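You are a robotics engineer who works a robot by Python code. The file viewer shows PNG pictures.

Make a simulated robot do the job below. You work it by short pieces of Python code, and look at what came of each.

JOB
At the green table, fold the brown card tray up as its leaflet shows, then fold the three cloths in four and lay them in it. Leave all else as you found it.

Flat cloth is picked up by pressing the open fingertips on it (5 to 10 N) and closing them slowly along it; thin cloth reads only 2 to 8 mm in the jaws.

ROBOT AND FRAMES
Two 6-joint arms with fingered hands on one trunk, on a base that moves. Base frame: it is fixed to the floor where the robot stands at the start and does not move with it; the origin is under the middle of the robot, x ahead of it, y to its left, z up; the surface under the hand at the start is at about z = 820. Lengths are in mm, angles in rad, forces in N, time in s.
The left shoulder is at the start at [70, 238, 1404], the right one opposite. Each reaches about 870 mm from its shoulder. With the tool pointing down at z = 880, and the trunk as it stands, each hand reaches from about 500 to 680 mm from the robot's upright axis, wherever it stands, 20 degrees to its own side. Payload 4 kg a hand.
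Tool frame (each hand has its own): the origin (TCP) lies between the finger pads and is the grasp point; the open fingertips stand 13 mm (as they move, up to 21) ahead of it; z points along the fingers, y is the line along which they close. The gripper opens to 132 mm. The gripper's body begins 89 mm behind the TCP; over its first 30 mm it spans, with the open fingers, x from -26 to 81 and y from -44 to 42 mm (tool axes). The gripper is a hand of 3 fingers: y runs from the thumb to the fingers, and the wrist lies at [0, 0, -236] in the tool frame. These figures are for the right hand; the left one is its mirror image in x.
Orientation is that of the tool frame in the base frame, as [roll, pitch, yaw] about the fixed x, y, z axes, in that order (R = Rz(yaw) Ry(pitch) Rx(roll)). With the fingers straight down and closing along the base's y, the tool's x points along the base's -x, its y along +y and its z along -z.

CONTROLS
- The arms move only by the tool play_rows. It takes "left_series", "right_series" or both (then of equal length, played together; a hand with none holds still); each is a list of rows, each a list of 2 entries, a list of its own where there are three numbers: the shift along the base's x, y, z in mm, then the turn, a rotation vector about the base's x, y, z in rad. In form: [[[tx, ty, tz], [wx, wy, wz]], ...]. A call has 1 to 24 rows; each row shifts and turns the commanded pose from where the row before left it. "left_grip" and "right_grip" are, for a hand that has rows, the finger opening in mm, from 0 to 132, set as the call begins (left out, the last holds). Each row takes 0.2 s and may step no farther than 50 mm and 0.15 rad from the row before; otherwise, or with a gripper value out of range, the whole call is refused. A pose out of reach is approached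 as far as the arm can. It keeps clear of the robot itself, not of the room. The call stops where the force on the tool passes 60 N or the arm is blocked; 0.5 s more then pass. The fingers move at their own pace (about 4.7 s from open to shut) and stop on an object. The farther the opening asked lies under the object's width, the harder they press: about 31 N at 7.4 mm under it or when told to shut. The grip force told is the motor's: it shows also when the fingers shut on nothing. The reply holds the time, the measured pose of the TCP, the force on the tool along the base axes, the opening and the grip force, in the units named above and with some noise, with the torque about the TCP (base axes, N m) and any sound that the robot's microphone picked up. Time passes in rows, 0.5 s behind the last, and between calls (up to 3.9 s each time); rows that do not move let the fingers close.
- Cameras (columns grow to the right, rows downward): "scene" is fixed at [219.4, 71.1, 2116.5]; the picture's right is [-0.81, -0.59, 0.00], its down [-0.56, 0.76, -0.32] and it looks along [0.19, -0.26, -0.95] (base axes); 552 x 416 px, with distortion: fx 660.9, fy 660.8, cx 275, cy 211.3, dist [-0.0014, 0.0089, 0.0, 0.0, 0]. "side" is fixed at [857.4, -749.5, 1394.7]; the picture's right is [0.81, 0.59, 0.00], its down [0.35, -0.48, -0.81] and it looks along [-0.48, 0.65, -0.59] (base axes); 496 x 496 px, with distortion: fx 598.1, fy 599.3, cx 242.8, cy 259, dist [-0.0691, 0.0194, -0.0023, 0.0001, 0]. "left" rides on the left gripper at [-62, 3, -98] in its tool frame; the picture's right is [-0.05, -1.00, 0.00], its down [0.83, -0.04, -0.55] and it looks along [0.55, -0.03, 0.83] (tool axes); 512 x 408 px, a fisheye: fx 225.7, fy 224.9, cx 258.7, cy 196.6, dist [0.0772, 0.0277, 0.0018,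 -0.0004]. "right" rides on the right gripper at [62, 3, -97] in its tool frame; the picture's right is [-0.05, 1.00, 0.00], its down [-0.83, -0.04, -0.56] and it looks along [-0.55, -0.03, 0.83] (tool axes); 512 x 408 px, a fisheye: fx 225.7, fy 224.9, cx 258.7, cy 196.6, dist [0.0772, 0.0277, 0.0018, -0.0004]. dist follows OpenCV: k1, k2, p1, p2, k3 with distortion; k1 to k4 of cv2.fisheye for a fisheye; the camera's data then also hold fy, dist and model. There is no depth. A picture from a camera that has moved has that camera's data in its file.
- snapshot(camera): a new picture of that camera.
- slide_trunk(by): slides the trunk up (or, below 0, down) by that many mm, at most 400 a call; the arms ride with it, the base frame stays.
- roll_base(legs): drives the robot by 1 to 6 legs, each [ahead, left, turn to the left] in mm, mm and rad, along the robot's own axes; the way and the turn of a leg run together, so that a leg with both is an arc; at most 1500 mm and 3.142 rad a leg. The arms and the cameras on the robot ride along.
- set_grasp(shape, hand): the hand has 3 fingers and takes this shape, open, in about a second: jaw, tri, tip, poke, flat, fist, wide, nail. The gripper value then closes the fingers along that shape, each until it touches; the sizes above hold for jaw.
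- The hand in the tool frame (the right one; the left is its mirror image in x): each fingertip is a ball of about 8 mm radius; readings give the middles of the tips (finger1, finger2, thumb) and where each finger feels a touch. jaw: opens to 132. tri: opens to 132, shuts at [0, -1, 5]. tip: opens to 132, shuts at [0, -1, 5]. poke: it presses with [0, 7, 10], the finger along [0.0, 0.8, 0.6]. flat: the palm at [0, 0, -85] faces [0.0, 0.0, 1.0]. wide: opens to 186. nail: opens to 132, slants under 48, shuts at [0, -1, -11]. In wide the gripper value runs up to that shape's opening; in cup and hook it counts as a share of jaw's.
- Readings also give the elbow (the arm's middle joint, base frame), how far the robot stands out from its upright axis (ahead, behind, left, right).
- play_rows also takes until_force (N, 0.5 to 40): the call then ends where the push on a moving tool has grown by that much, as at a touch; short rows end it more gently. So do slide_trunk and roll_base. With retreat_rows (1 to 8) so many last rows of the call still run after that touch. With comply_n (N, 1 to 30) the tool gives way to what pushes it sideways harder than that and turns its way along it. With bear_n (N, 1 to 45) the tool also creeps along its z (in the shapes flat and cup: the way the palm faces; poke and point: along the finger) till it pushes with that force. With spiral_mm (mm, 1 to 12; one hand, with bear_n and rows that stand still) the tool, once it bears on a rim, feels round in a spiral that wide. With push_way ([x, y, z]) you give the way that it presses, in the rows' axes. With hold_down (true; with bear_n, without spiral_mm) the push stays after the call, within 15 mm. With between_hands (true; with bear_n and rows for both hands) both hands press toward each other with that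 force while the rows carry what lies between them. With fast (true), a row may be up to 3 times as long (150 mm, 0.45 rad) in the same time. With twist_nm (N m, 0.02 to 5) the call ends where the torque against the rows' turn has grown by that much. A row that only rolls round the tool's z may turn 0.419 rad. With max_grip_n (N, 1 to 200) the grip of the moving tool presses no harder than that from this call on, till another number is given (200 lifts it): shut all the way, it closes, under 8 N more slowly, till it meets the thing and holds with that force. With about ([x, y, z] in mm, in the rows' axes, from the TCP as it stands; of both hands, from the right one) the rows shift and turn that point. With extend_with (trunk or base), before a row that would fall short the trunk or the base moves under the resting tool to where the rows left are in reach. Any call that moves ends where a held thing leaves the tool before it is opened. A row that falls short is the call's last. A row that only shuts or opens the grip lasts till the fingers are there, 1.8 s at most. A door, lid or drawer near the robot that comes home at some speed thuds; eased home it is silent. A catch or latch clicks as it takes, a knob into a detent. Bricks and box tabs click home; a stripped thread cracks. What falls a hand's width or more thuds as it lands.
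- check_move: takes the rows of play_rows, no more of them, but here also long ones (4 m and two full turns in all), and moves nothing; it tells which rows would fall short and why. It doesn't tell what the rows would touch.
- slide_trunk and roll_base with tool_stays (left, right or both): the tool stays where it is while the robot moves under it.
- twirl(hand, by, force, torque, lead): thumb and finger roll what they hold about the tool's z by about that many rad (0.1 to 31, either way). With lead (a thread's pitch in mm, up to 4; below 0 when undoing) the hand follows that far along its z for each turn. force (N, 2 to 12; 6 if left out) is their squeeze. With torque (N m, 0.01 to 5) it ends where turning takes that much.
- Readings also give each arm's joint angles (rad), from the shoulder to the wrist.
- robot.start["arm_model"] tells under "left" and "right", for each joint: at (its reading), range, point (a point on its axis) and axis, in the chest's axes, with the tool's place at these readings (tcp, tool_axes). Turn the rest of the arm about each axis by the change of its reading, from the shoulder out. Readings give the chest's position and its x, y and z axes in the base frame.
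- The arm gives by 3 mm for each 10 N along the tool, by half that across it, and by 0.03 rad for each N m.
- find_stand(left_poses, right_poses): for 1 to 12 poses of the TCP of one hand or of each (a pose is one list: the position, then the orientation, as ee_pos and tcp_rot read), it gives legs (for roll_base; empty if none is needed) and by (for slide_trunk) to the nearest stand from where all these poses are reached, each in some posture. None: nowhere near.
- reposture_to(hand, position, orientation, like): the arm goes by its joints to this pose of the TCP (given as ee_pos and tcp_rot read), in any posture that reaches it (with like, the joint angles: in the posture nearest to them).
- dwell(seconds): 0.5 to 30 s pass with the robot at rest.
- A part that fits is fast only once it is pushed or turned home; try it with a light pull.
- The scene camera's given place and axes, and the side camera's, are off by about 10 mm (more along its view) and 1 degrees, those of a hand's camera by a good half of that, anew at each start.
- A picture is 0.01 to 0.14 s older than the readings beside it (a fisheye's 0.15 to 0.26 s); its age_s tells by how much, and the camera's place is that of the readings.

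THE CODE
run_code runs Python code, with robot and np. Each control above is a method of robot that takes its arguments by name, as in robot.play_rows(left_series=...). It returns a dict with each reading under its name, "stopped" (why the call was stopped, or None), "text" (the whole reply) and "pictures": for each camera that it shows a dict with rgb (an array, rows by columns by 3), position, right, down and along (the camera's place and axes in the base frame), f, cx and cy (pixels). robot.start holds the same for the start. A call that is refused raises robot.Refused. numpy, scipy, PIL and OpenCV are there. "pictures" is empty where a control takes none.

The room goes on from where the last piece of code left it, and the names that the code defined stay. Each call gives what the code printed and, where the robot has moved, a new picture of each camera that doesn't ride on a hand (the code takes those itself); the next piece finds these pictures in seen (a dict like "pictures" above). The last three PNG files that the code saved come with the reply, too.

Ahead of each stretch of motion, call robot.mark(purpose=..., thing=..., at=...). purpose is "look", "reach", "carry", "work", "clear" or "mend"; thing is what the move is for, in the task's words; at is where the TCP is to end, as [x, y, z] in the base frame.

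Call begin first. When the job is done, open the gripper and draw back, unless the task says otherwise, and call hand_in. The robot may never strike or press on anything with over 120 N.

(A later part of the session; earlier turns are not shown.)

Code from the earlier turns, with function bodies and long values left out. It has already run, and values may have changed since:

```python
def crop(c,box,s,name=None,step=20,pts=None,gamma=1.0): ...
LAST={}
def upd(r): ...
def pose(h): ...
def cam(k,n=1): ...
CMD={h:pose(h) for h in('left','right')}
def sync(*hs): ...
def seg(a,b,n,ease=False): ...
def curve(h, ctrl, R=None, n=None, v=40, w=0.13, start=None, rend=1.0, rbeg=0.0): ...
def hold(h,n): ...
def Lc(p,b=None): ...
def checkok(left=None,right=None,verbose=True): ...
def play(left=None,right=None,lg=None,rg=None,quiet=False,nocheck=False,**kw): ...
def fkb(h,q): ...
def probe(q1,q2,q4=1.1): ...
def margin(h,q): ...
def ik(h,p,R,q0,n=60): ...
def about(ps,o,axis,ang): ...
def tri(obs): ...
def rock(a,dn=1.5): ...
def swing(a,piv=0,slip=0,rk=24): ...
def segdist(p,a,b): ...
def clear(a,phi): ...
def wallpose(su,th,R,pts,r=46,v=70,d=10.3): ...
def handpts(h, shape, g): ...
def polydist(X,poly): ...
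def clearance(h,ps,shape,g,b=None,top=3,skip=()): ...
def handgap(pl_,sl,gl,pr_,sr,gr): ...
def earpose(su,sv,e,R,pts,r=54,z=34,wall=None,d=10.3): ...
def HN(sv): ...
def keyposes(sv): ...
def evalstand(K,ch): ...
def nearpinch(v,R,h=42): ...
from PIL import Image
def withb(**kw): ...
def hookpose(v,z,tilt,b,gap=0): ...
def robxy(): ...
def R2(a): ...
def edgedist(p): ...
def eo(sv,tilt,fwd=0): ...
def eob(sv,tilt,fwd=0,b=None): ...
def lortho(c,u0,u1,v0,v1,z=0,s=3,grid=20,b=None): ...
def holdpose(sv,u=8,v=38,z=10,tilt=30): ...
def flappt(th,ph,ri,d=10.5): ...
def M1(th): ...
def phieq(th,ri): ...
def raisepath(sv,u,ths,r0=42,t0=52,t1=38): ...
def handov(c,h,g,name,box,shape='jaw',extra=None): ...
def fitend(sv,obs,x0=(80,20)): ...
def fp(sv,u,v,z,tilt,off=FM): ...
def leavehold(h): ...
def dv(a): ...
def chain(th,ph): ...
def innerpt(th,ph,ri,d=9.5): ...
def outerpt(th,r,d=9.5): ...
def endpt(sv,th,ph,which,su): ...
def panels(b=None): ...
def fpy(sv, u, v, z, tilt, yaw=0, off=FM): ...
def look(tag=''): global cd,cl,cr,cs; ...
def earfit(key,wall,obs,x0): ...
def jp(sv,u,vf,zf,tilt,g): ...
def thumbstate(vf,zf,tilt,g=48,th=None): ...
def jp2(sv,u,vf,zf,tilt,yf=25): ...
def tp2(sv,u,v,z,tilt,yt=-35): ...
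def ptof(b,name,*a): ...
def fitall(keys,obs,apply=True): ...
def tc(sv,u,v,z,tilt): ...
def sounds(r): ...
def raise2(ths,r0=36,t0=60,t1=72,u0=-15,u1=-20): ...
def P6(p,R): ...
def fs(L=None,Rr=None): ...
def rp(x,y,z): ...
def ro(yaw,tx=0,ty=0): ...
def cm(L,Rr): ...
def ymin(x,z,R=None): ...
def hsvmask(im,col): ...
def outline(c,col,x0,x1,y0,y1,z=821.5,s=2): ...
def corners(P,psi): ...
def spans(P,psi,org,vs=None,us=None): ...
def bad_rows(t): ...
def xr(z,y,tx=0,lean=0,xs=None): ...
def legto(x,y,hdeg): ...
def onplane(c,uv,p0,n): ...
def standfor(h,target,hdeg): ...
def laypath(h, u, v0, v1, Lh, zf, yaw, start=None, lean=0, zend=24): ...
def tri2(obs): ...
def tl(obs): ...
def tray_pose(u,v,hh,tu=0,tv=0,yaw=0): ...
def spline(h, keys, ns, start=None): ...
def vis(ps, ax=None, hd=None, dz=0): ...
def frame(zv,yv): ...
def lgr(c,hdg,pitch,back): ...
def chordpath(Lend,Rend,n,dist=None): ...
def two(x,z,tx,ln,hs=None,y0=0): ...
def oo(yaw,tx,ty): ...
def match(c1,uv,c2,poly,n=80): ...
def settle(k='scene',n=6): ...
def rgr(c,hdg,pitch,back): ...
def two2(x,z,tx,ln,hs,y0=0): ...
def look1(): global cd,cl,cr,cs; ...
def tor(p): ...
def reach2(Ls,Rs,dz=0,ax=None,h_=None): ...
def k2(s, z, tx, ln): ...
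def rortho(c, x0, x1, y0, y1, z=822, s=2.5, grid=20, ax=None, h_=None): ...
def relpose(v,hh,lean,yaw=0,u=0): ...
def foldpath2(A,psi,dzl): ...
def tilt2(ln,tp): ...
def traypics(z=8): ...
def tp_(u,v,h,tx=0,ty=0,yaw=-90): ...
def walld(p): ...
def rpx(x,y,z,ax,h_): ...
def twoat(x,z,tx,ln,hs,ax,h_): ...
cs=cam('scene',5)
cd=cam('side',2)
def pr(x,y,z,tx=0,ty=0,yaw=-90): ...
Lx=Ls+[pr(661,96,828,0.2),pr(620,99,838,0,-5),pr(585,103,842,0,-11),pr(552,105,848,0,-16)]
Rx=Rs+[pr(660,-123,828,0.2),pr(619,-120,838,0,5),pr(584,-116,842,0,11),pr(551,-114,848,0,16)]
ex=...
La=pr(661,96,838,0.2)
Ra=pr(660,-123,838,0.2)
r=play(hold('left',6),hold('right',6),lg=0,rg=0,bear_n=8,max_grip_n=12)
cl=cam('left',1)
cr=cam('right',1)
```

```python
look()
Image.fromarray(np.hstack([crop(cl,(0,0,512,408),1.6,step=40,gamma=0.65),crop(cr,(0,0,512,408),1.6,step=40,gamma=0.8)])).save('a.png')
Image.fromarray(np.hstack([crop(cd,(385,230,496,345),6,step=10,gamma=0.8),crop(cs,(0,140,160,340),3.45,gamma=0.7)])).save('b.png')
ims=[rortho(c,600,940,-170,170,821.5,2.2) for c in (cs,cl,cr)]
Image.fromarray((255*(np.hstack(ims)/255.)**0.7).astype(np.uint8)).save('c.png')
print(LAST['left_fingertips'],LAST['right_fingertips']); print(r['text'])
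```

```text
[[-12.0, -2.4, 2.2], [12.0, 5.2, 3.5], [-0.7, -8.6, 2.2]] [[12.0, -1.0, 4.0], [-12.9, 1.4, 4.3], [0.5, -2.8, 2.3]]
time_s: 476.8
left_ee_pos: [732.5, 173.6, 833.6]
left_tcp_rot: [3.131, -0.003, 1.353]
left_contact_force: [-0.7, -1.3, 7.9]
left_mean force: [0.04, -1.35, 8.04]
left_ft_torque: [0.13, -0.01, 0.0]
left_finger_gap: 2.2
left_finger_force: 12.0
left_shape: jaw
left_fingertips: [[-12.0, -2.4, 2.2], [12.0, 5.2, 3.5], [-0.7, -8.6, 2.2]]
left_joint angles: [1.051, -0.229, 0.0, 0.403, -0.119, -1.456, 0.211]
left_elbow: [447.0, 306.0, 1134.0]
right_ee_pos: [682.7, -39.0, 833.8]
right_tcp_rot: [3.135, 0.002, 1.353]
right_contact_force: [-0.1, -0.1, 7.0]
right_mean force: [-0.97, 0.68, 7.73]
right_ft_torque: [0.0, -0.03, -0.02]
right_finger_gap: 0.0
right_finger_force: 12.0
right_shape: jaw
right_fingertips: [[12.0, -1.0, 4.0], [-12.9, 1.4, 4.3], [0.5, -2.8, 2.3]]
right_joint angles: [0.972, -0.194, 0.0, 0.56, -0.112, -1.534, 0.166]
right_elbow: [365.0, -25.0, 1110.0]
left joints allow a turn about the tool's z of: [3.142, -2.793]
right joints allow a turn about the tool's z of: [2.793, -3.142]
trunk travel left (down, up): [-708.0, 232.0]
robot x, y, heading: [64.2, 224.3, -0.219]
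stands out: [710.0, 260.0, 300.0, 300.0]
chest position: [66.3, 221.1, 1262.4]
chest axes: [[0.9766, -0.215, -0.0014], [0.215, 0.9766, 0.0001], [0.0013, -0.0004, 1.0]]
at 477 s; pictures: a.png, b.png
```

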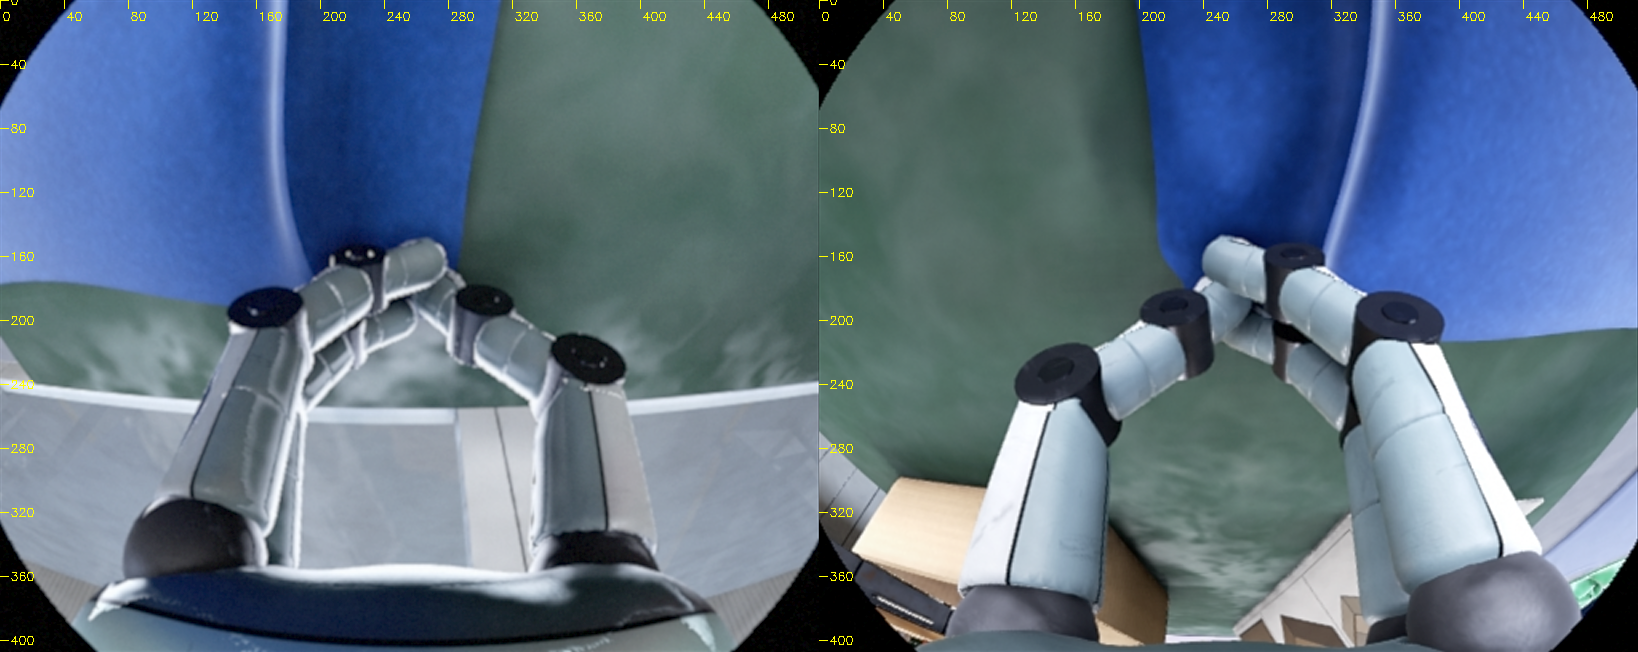

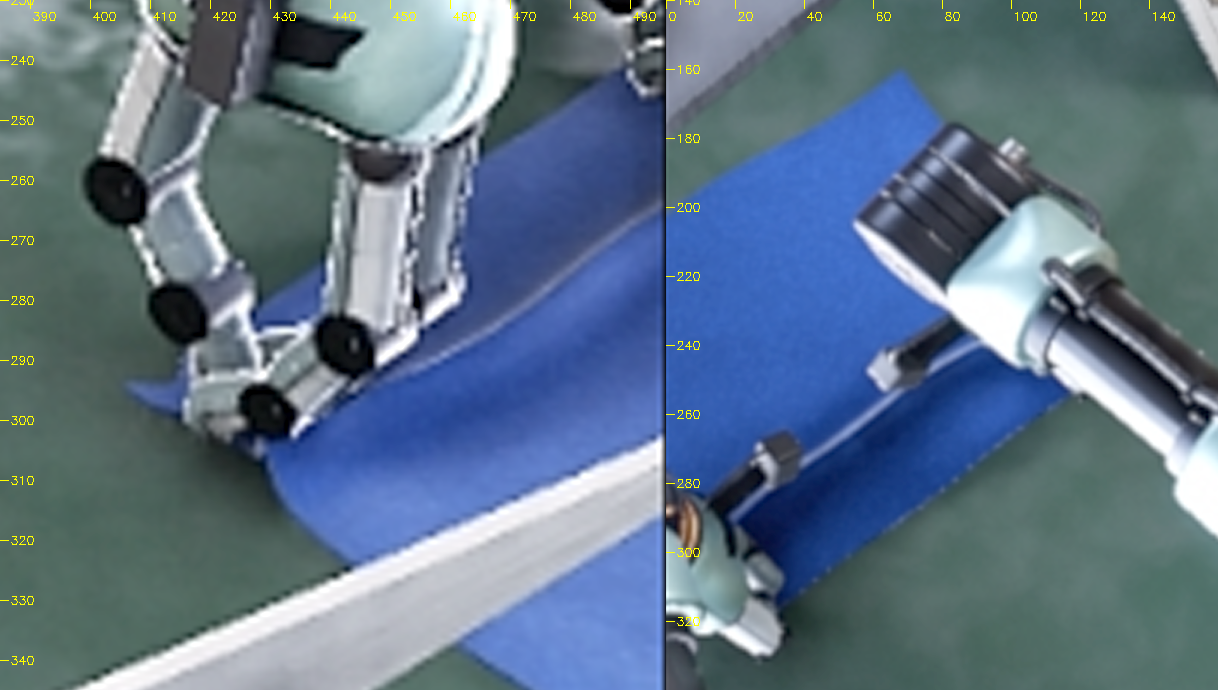

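```python
robot.mark(purpose='carry',thing='blue cloth',at=[float(v) for v in rp(535,-114,836)])
zl=CMD['left'][0][2]+1.0; zr=CMD['right'][0][2]+1.0; print(zl,zr)
Le=pr(616,99,zl,0,-4); Re=pr(615,-120,zr,0,4)
r=play(seg(CMD['left'],Le,4),seg(CMD['right'],Re,4),bear_n=4)
look1()
Image.fromarray(np.hstack([crop(cl,(0,0,512,408),1.6,step=40,gamma=0.65),crop(cr,(0,0,512,408),1.6,step=40,gamma=0.8)])).save('a.png')
ims=[rortho(c,560,900,-170,170,821.5,2.2) for c in (cs,cd)]
Image.fromarray((255*(np.hstack(ims)/255.)**0.7).astype(np.uint8)).save('b.png')
```

```text
832.2288648739647 832.7000104240346
t 478.0 stopped: None
  left [685.  188.4 835. ] [3.135 0.07  1.354] F [ 1.2 -0.8  5.7] T [ 0.13 -0.03 -0.02] gap 2.0 12.1
  right [636.9 -27.3 834.2] [ 3.136 -0.07   1.353] F [ 0.5 -0.2  4. ] T [-0.04 -0.05  0.  ] gap 0.0 11.4
  > left joints allow a turn about the tool's z of: [3.142, -2.793]
  > right joints allow a turn about the tool's z of: [2.793, -3.142]
at 478 s; pictures: scene, side, a.png, b.png
```

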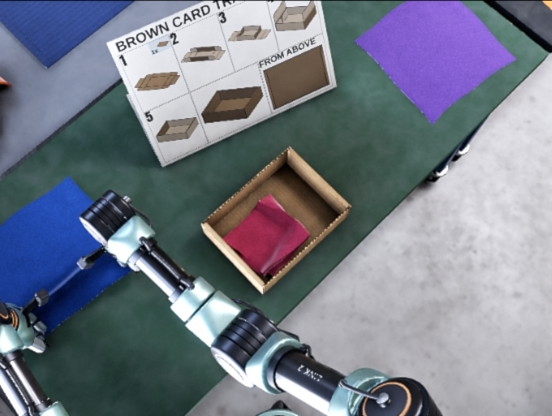

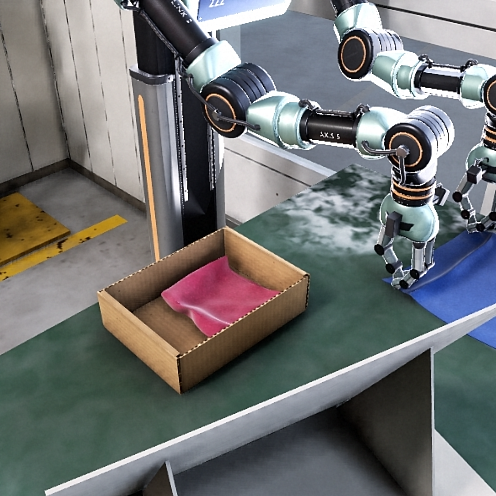

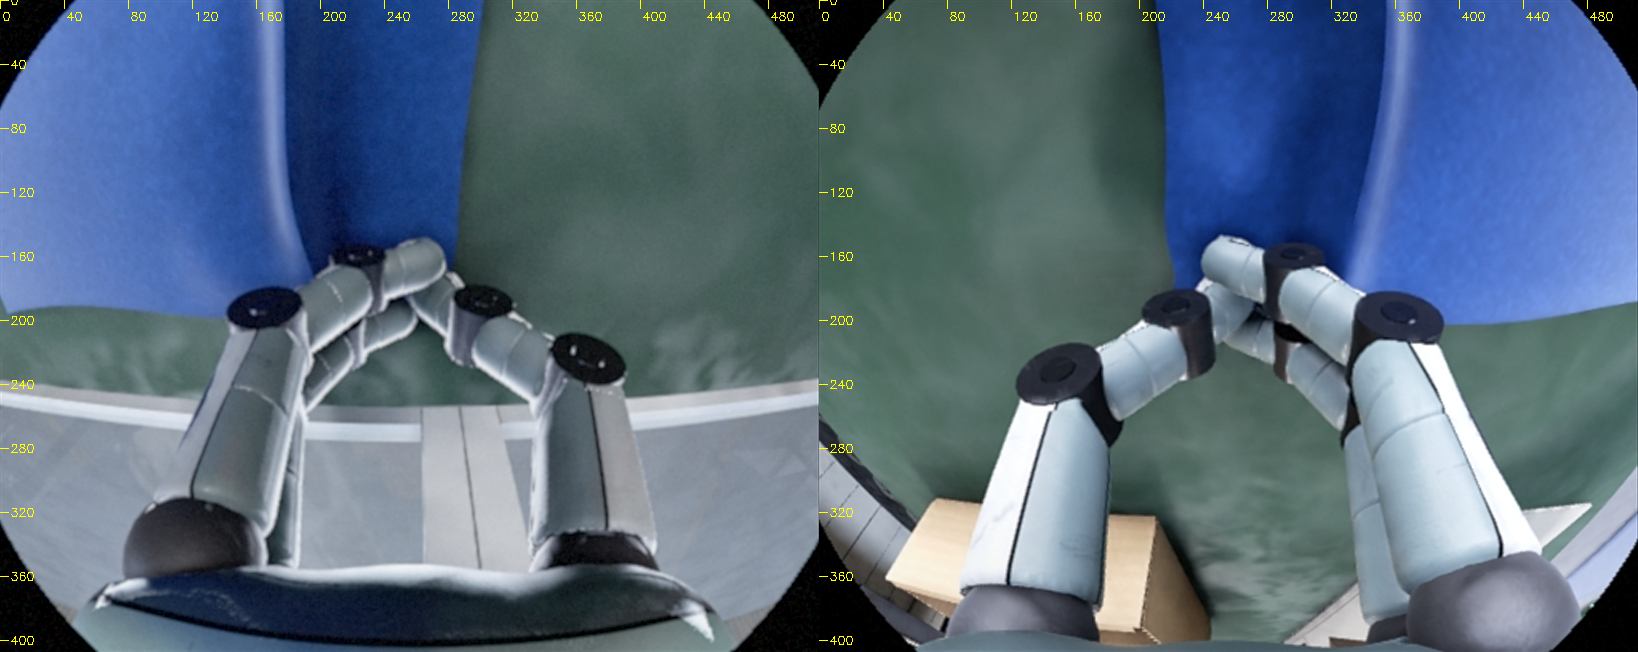

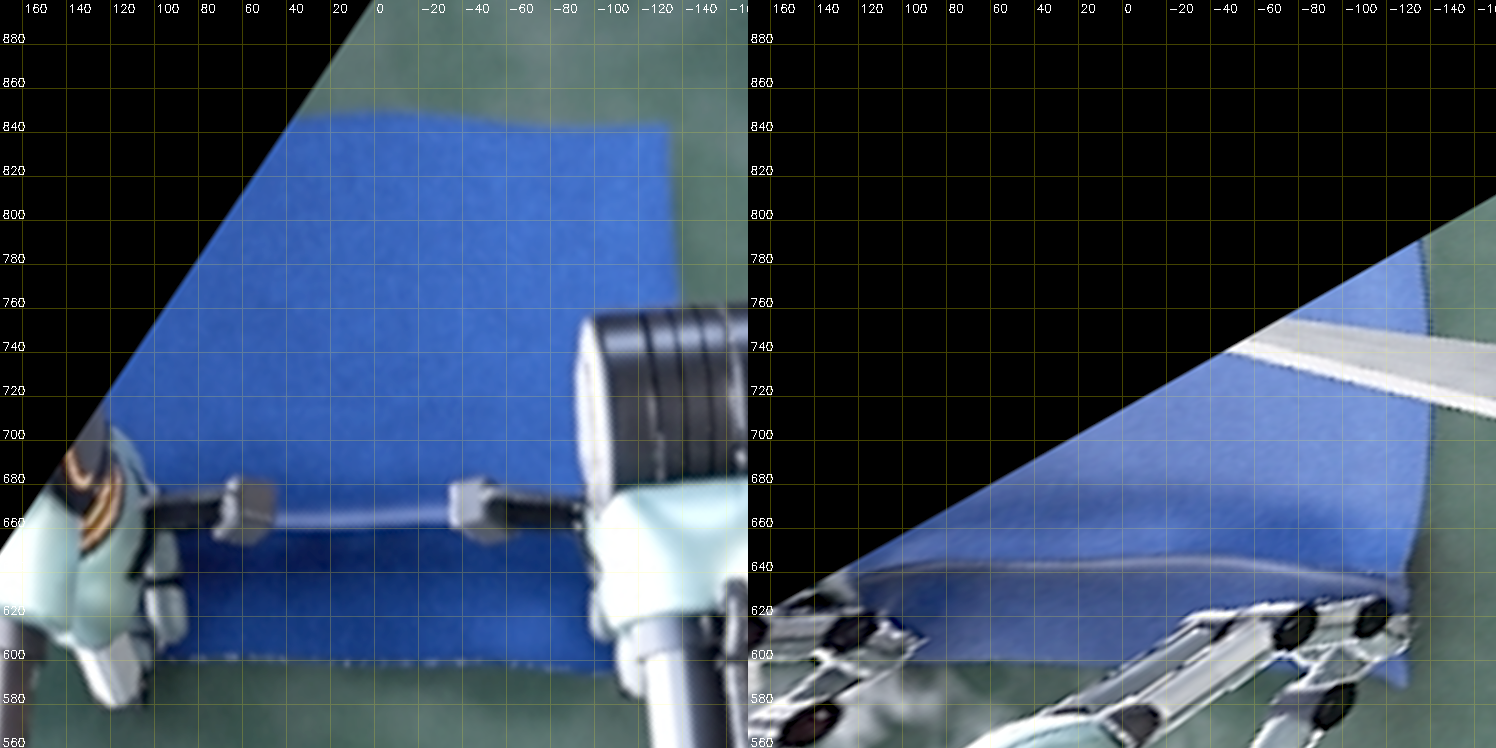

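```python
zl=CMD['left'][0][2]; zr=CMD['right'][0][2]; print(zl,zr)
Le=pr(541,102,zl+2.5,0,-16); Re=pr(541,-117,zr+2.5,0,16)
Ls=seg(CMD['left'],Le,6); Rs=seg(CMD['right'],Re,6)
print(checkok(Ls,Rs))
r=play(Ls,Rs,bear_n=5)
look1()
Image.fromarray(np.hstack([crop(cl,(0,0,512,408),1.6,step=40,gamma=0.65),crop(cr,(0,0,512,408),1.6,step=40,gamma=0.8)])).save('a.png')
ims=[rortho(c,480,820,-170,170,821.5,2.2) for c in (cs,cd)]
Image.fromarray((255*(np.hstack(ims)/255.)**0.7).astype(np.uint8)).save('b.png')
```

```text
833.3010203364361 833.0024856088601
True
t 479.8 stopped: None
  left [615.3 206.6 836.7] [3.138 0.279 1.354] F [ 1.5 -1.2  6.5] T [ 0.14 -0.03 -0.05] gap 1.8 12.0
  right [567.3  -7.5 836.9] [ 3.138 -0.278  1.354] F [1.3 0.  6.3] T [-0.06 -0.07 -0.01] gap 0.0 11.6
  > left_touch: [-, [15.9, 2.4, 12.0], -]
  > right_touch: [-, [-10.8, 0.4, 8.4], -]
  > left joints allow a turn about the tool's z of: [2.967, -2.793]
  > right joints allow a turn about the tool's z of: [2.793, -2.967]
at 480 s; pictures: scene, side, a.png, b.png
```

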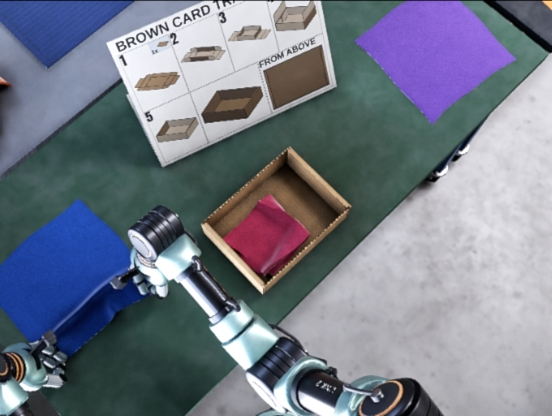

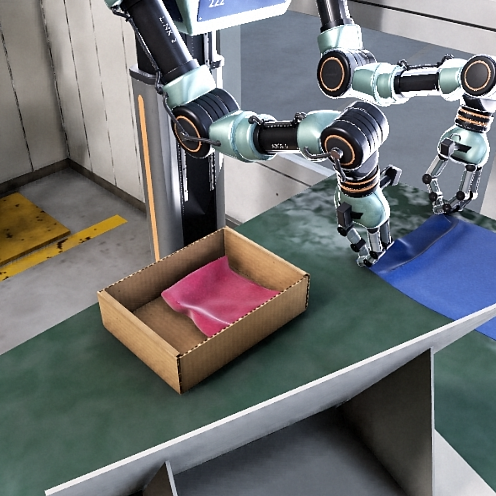

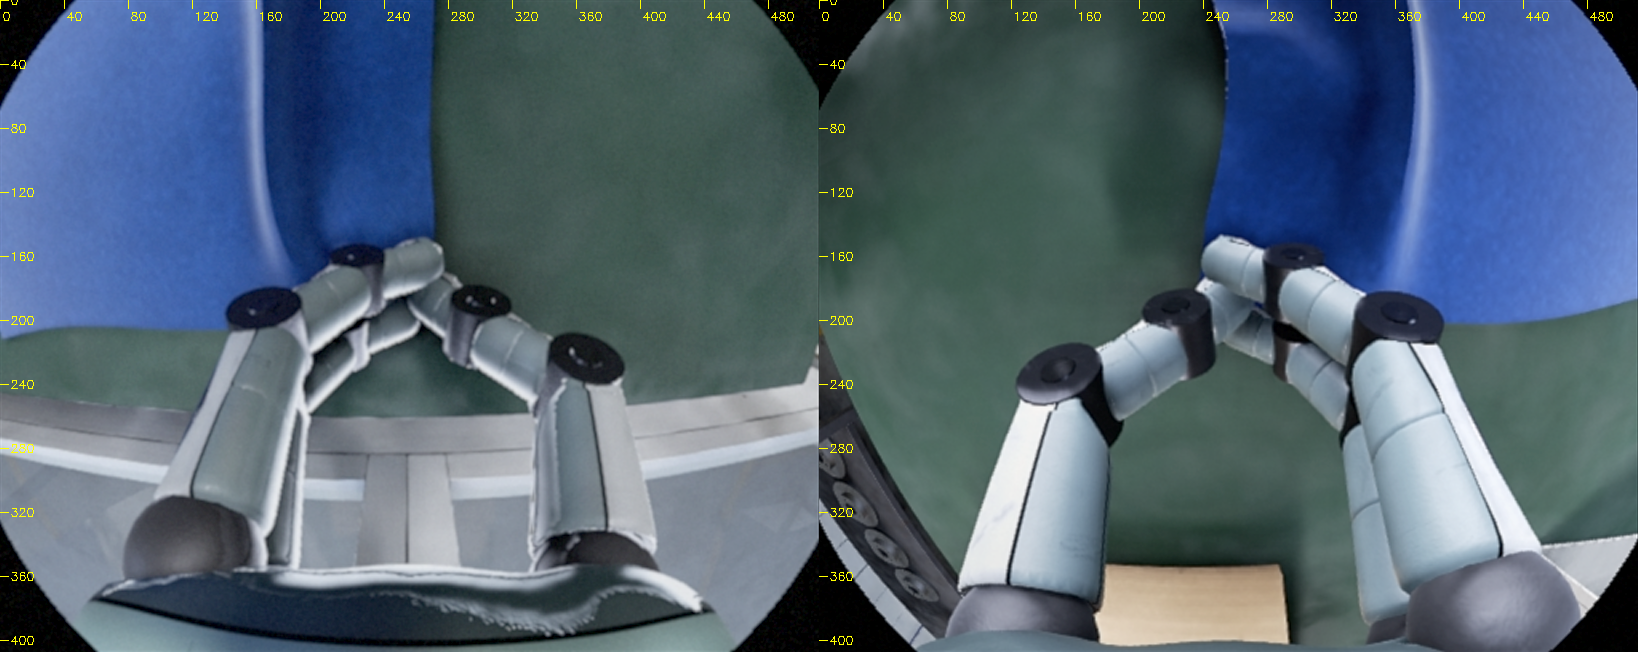

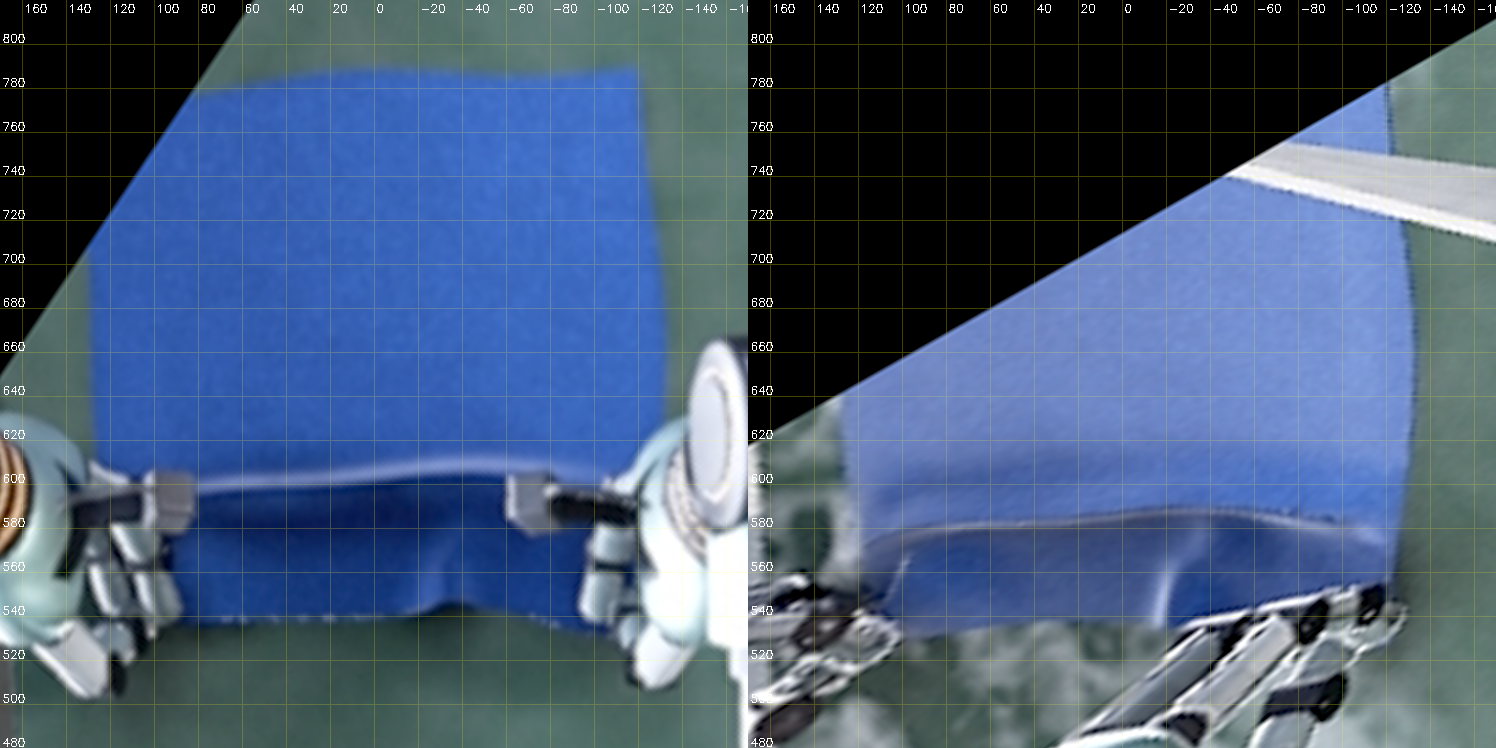

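```python
Lh=pr(646,108,868,0.2); Rh=pr(658,-111,868,0.2)
Ls=curve('left',[pr(541,102,880)[0],pr(600,106,885)[0],Lh[0]],Lh[1],n=8,rbeg=0.1); Rs=curve('right',[pr(541,-117,880)[0],pr(605,-113,885)[0],Rh[0]],Rh[1],n=8,rbeg=0.1)
print([tor(p[0]).tolist() for p in Ls])
robot.mark(purpose='reach',thing='blue cloth',at=[float(v) for v in rp(658,-111,836)])
# lift first, so the tips are off the cloth before they open
r=play(Ls[:1],Rs[:1],quiet=True)
r=play(Ls[1:],Rs[1:],lg=44,rg=44)
look()
ims=[rortho(c,480,820,-170,170,821.5,2.2) for c in (cs,cd,cl,cr)]
Image.fromarray((255*(np.vstack([np.hstack(ims[:2]),np.hstack(ims[2:])])/255.)**0.7).astype(np.uint8)).save('a.png')
Image.fromarray(crop(cd,(350,180,496,330),6,step=10,gamma=0.8)).save('b.png')
```

```text
[[544.2, 102.4, 850.6], [553.4, 102.9, 863.7], [567.2, 103.7, 871.9], [582.7, 104.7, 875.9], [598.8, 105.6, 877.0], [614.8, 106.5, 875.8], [630.6, 107.3, 872.7], [646.0, 108.0, 868.0]]
t 484.5 stopped: None
  left [718.4 189.3 865.6] [3.14  0.005 1.354] F [-0.1 -0.5  0.2] T [ 0.07 -0.01  0.  ] gap 43.1 0.1
  right [683.1 -27.2 866.5] [3.14  0.    1.353] F [-0.3  0.   0.2] T [-0.01 -0.06  0.  ] gap 43.5 0.1
  > left joints allow a turn about the tool's z of: [3.142, -2.793]
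  > right joints allow a turn about the tool's z of: [2.793, -3.142]
at 485 s; pictures: scene, side, a.png, b.png
```

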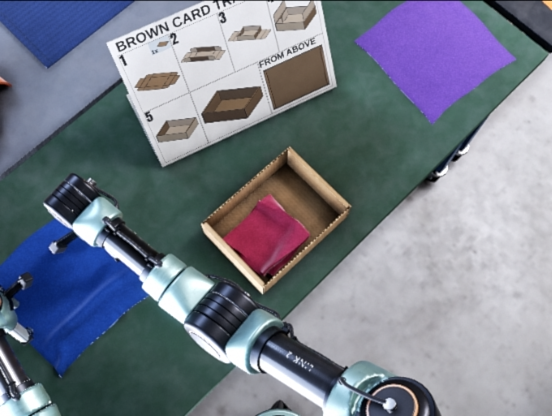

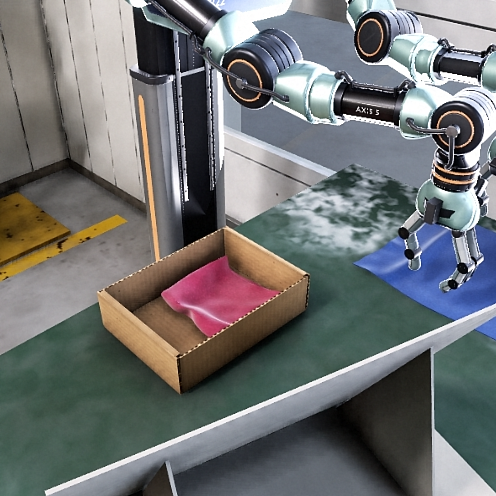

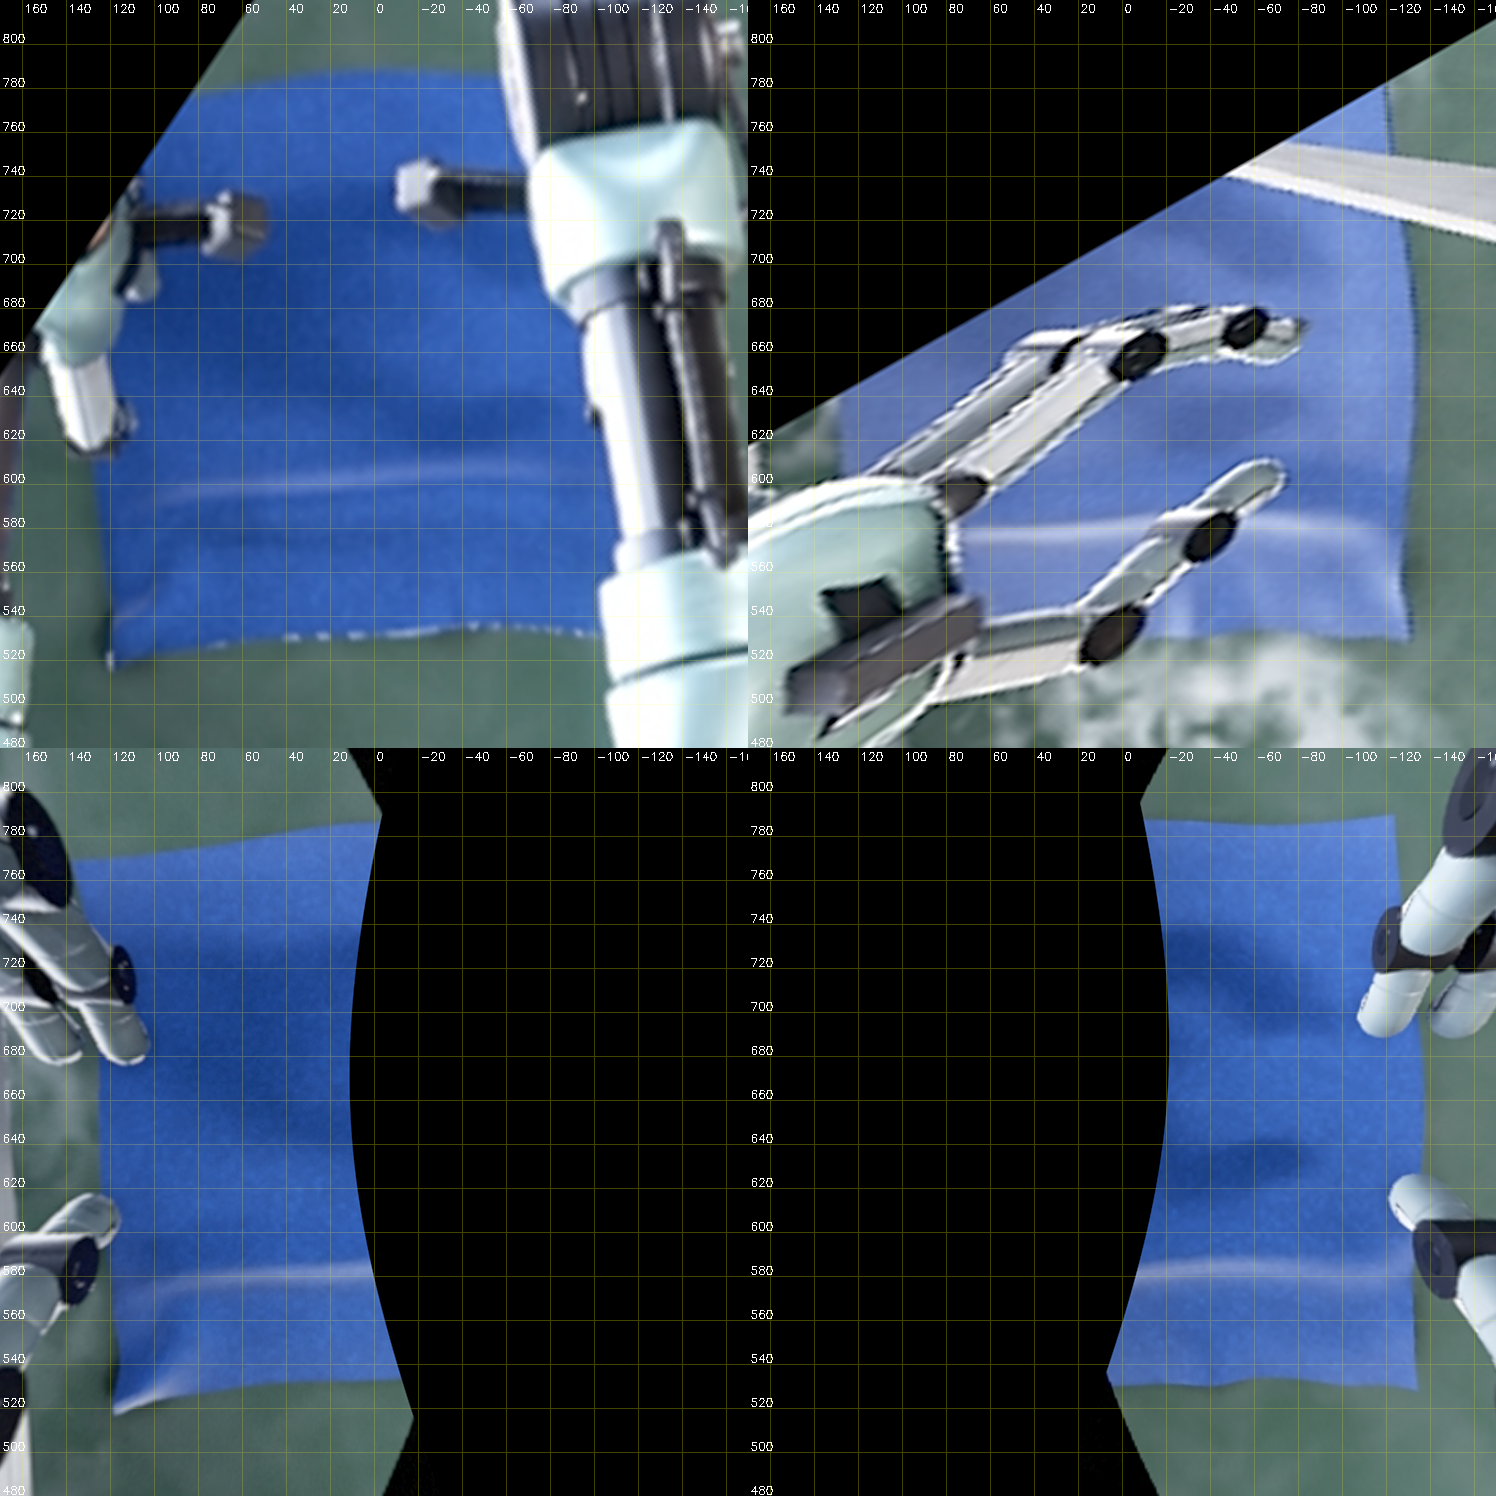

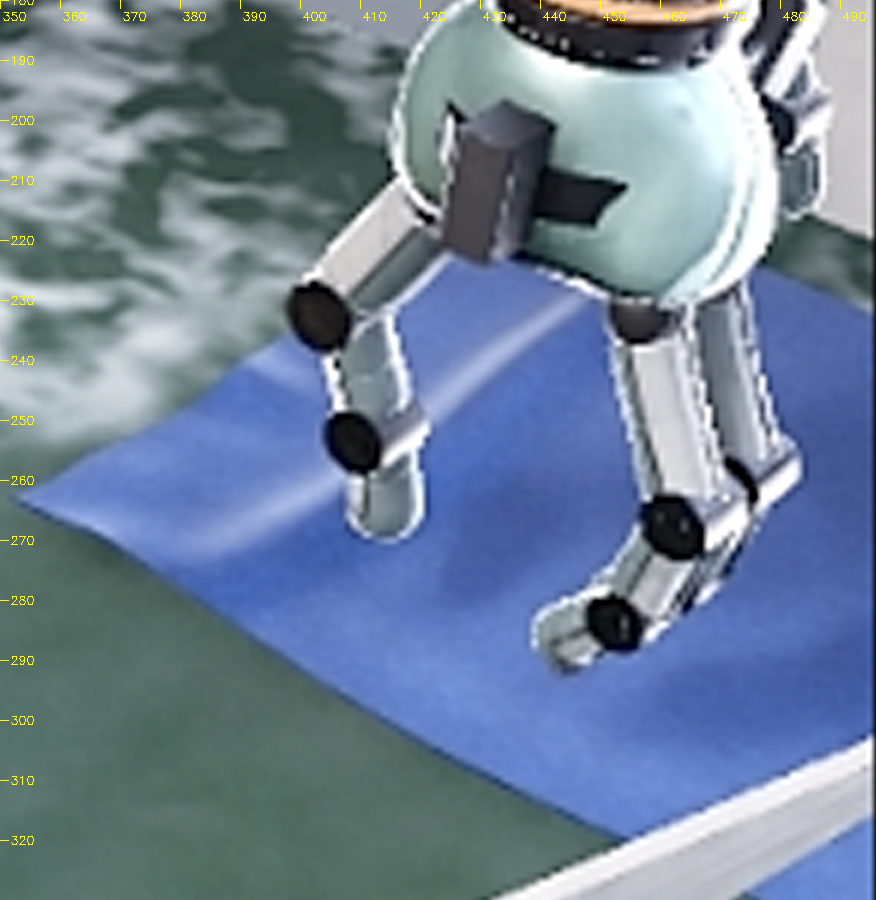

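```python
La=pr(648,105,838,0.2,0,-86.5); Ra=pr(662,-114,838,0.2,0,-86.5)
print(checkok([La,pr(648,105,829,0.2,0,-86.5)],[Ra,pr(662,-114,829,0.2,0,-86.5)]))
r=play(seg(CMD['left'],La,2),seg(CMD['right'],Ra,2))
r=play(hold('left',3),hold('right',3),bear_n=8)
r=play(hold('left',9),hold('right',9),lg=0,rg=0,bear_n=8,max_grip_n=15)
look1()
Image.fromarray(np.hstack([crop(cl,(100,0,420,300),2.5,gamma=0.65),crop(cr,(100,0,420,300),2.5,gamma=0.8)])).save('a.png')
Image.fromarray(crop(cd,(350,180,496,330),6,step=10,gamma=0.8)).save('b.png')
print(LAST['left_fingertips'],LAST['right_fingertips'])
```

```text
True
t 486.1 stopped: None
  left [719.5 185.2 836.3] [ 3.138 -0.002  1.409] F [ 0.1 -0.5  0.4] T [ 0.07  0.03 -0.01] gap 43.1 0.1
  right [686.6 -31.6 835.5] [-3.138  0.     1.412] F [-0.2  0.   0.9] T [ 0.02 -0.04 -0.01] gap 43.5 0.1
  > left joints allow a turn about the tool's z of: [3.142, -2.618]
  > right joints allow a turn about the tool's z of: [2.793, -3.142]
t 486.9 stopped: None
  left [720.  185.1 834.5] [ 3.133 -0.002  1.408] F [-1.   0.   8.8] T [0.07 0.02 0.  ] gap 43.8 0.1
  right [686.3 -31.5 835.1] [3.136 0.002 1.412] F [-0.3 -0.4  7.1] T [0.02 0.04 0.01] gap 43.5 0.1
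  > left_touch: [-, -, [0.8, -35.6, 14.1]]
  > left joints allow a turn about the tool's z of: [3.142, -2.618]
  > right joints allow a turn about the tool's z of: [2.793, -3.142]
t 491.3 stopped: None
  left [720.5 183.8 835.6] [3.129 0.003 1.41 ] F [ 0.1 -2.6  8.6] T [-0.03 -0.05  0.03] gap 0.0 15.2
  right [688.1 -30.2 835.3] [ 3.135 -0.003  1.412] F [1.  2.4 8.2] T [ 0.09 -0.05 -0.03] gap 0.0 15.4
  > left joints allow a turn about the tool's z of: [3.142, -2.618]
  > right joints allow a turn about the tool's z of: [2.793, -3.142]
[[-11.7, 6.5, 6.0], [12.2, 6.4, 4.9], [0.3, -7.7, 4.4]] [[11.8, 3.5, 5.2], [-12.0, 5.4, 5.3], [0.2, -10.0, 3.7]]
at 491 s; pictures: scene, side, a.png, b.png
```

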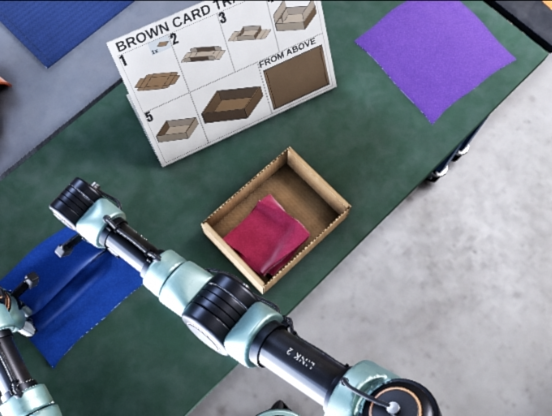

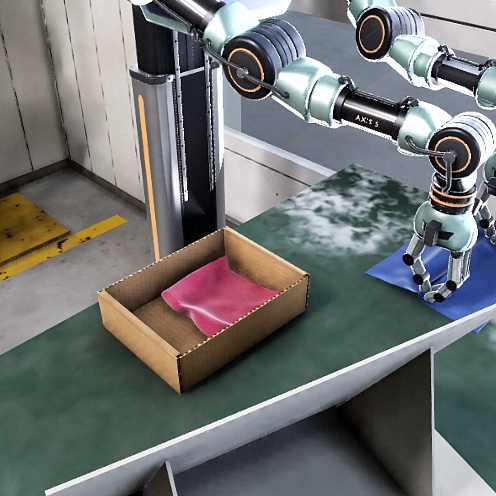

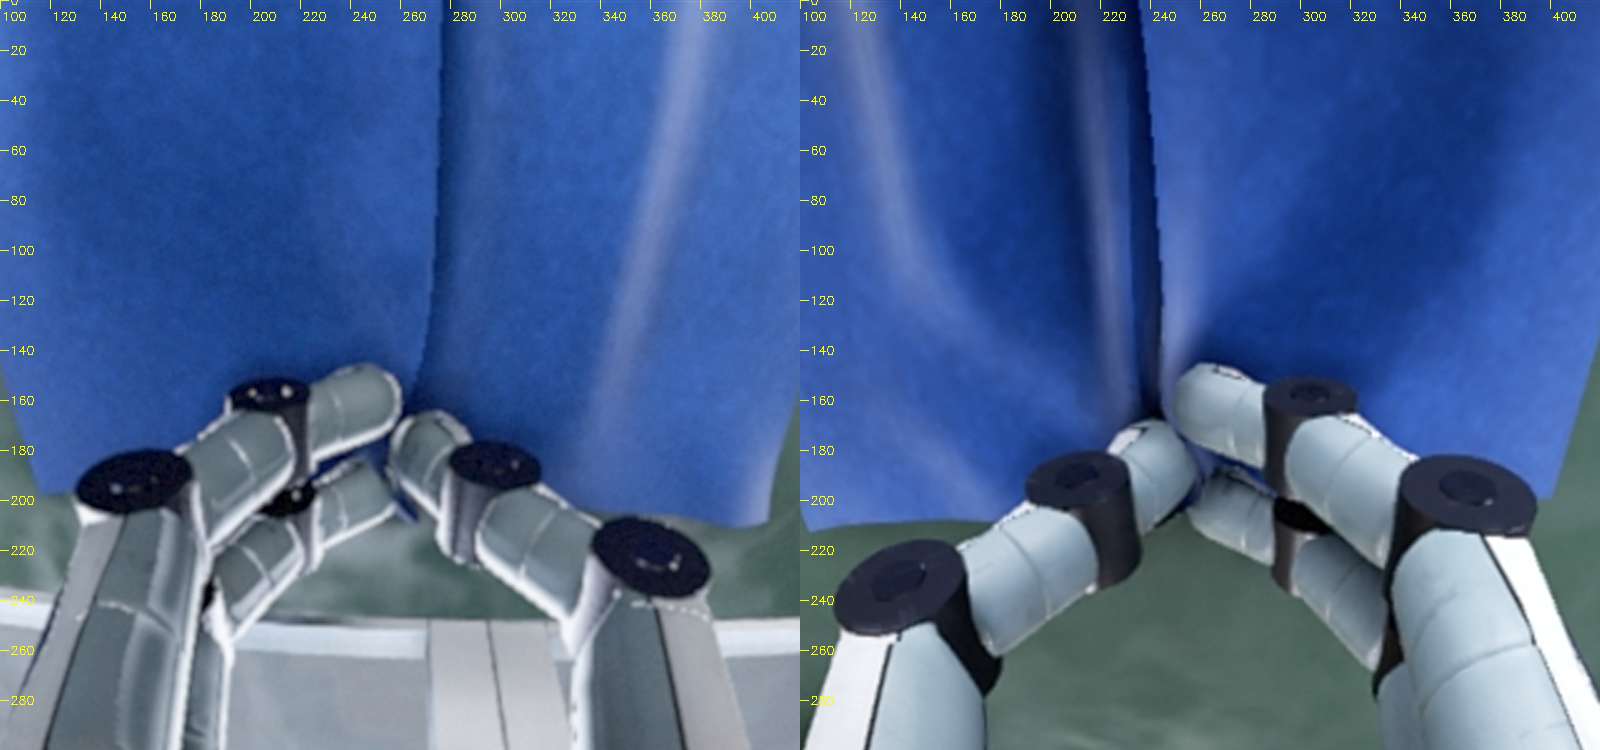

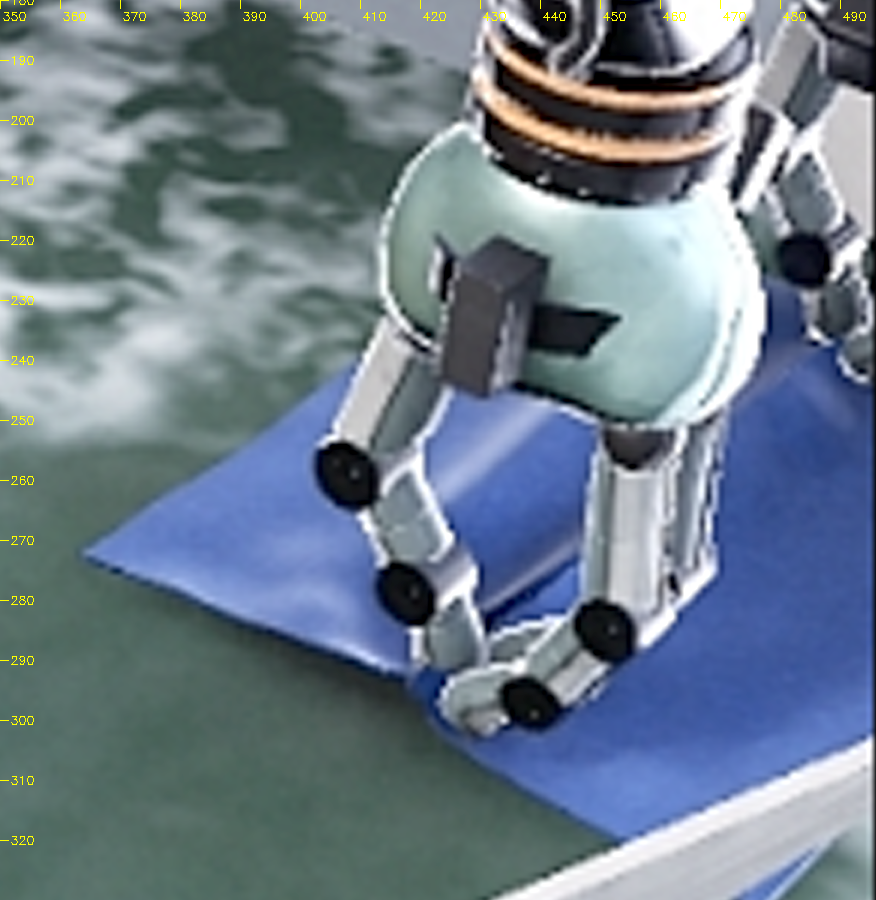

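```python
cl=cam('left',5); cr=cam('right',5); cs=cam('scene',5)
def ench(im):
    g=im.astype(float); b=g[...,2]+g[...,1]*1.0; lo,hi=np.percentile(b,[1,97]); v=np.clip((b-lo)/(hi-lo),0,1)**0.8
    return (np.dstack([v,v,v])*255).astype(np.uint8)
Image.fromarray(np.hstack([ench(crop(cl,(210,0,340,230),5,step=0)),ench(crop(cr,(180,0,310,230),5,step=0))])).save('a.png')
ims=[rortho(c,520,800,-170,170,823,2.2) for c in (cs,cl,cr)]
Image.fromarray((255*(np.hstack(ims)/255.)**0.7).astype(np.uint8)).save('b.png')
# heights of the lines seen from the hands and the scene
print(tor(pose('left')[0]),tor(pose('right')[0]))
```

```text
[649.4 103.1 835.6] [ 664.3 -112.9  835.3]
at 491 s; pictures: a.png
```

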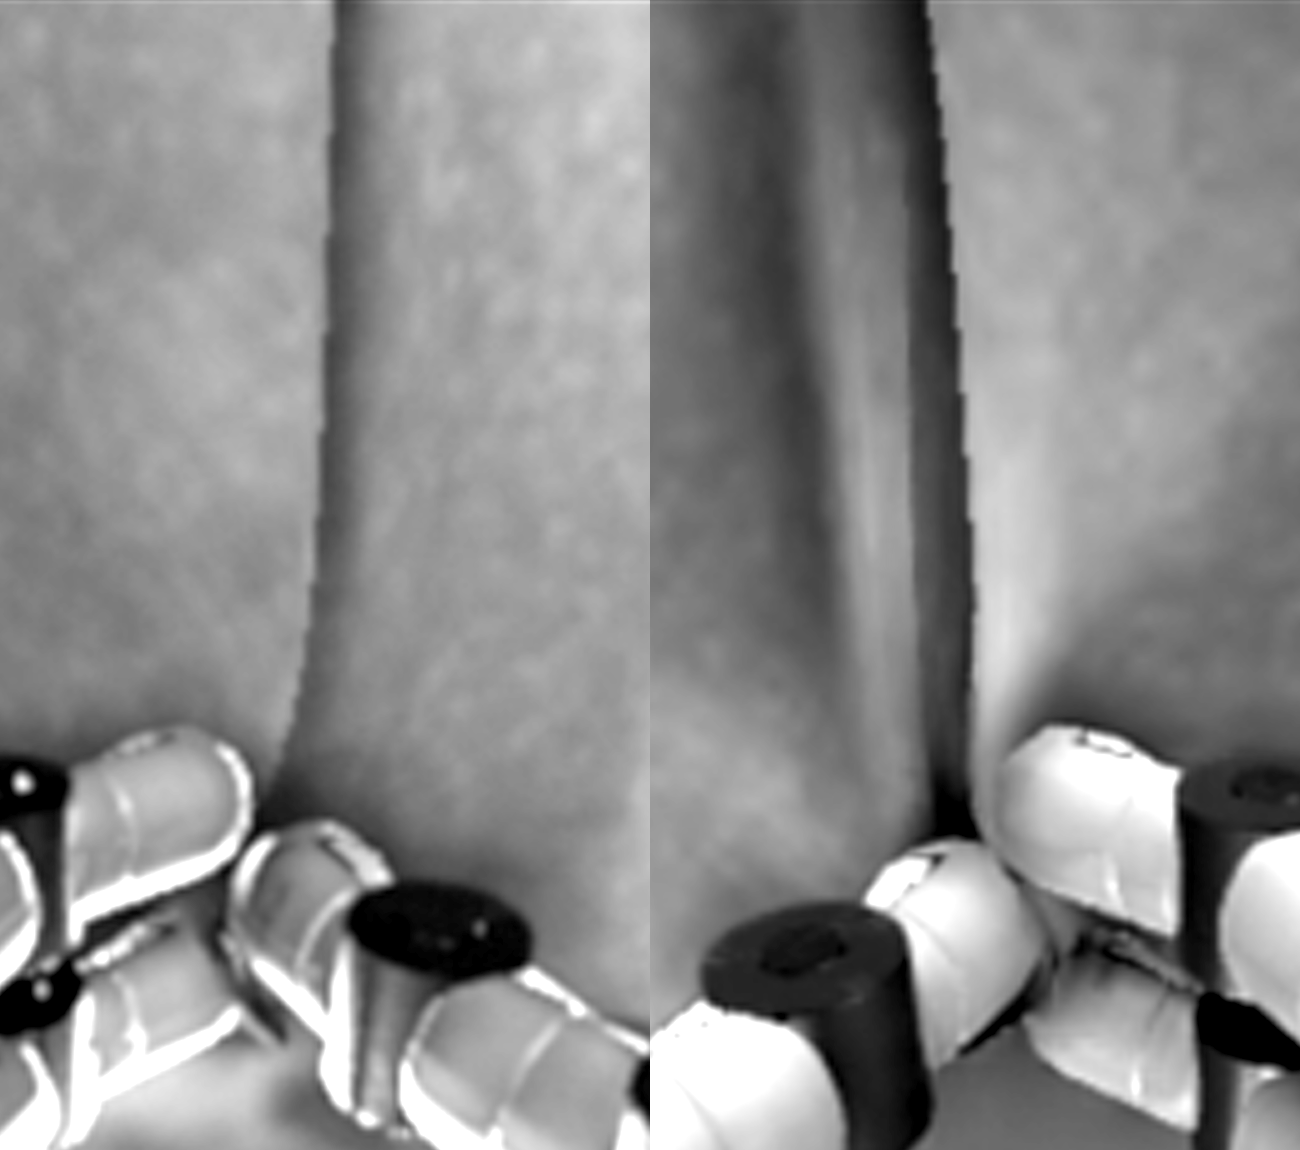

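```python
ims=[rortho(c,520,800,-160,160,823,2.2) for c in (cs,cd,cl,cr)]
Image.fromarray((255*(np.vstack([np.hstack(ims[:2]),np.hstack(ims[2:])])/255.)**0.7).astype(np.uint8)).save('b.png')
print(os.getcwd() if 'os' in globals() else '')
```

```text
at 491 s; pictures: b.png
```

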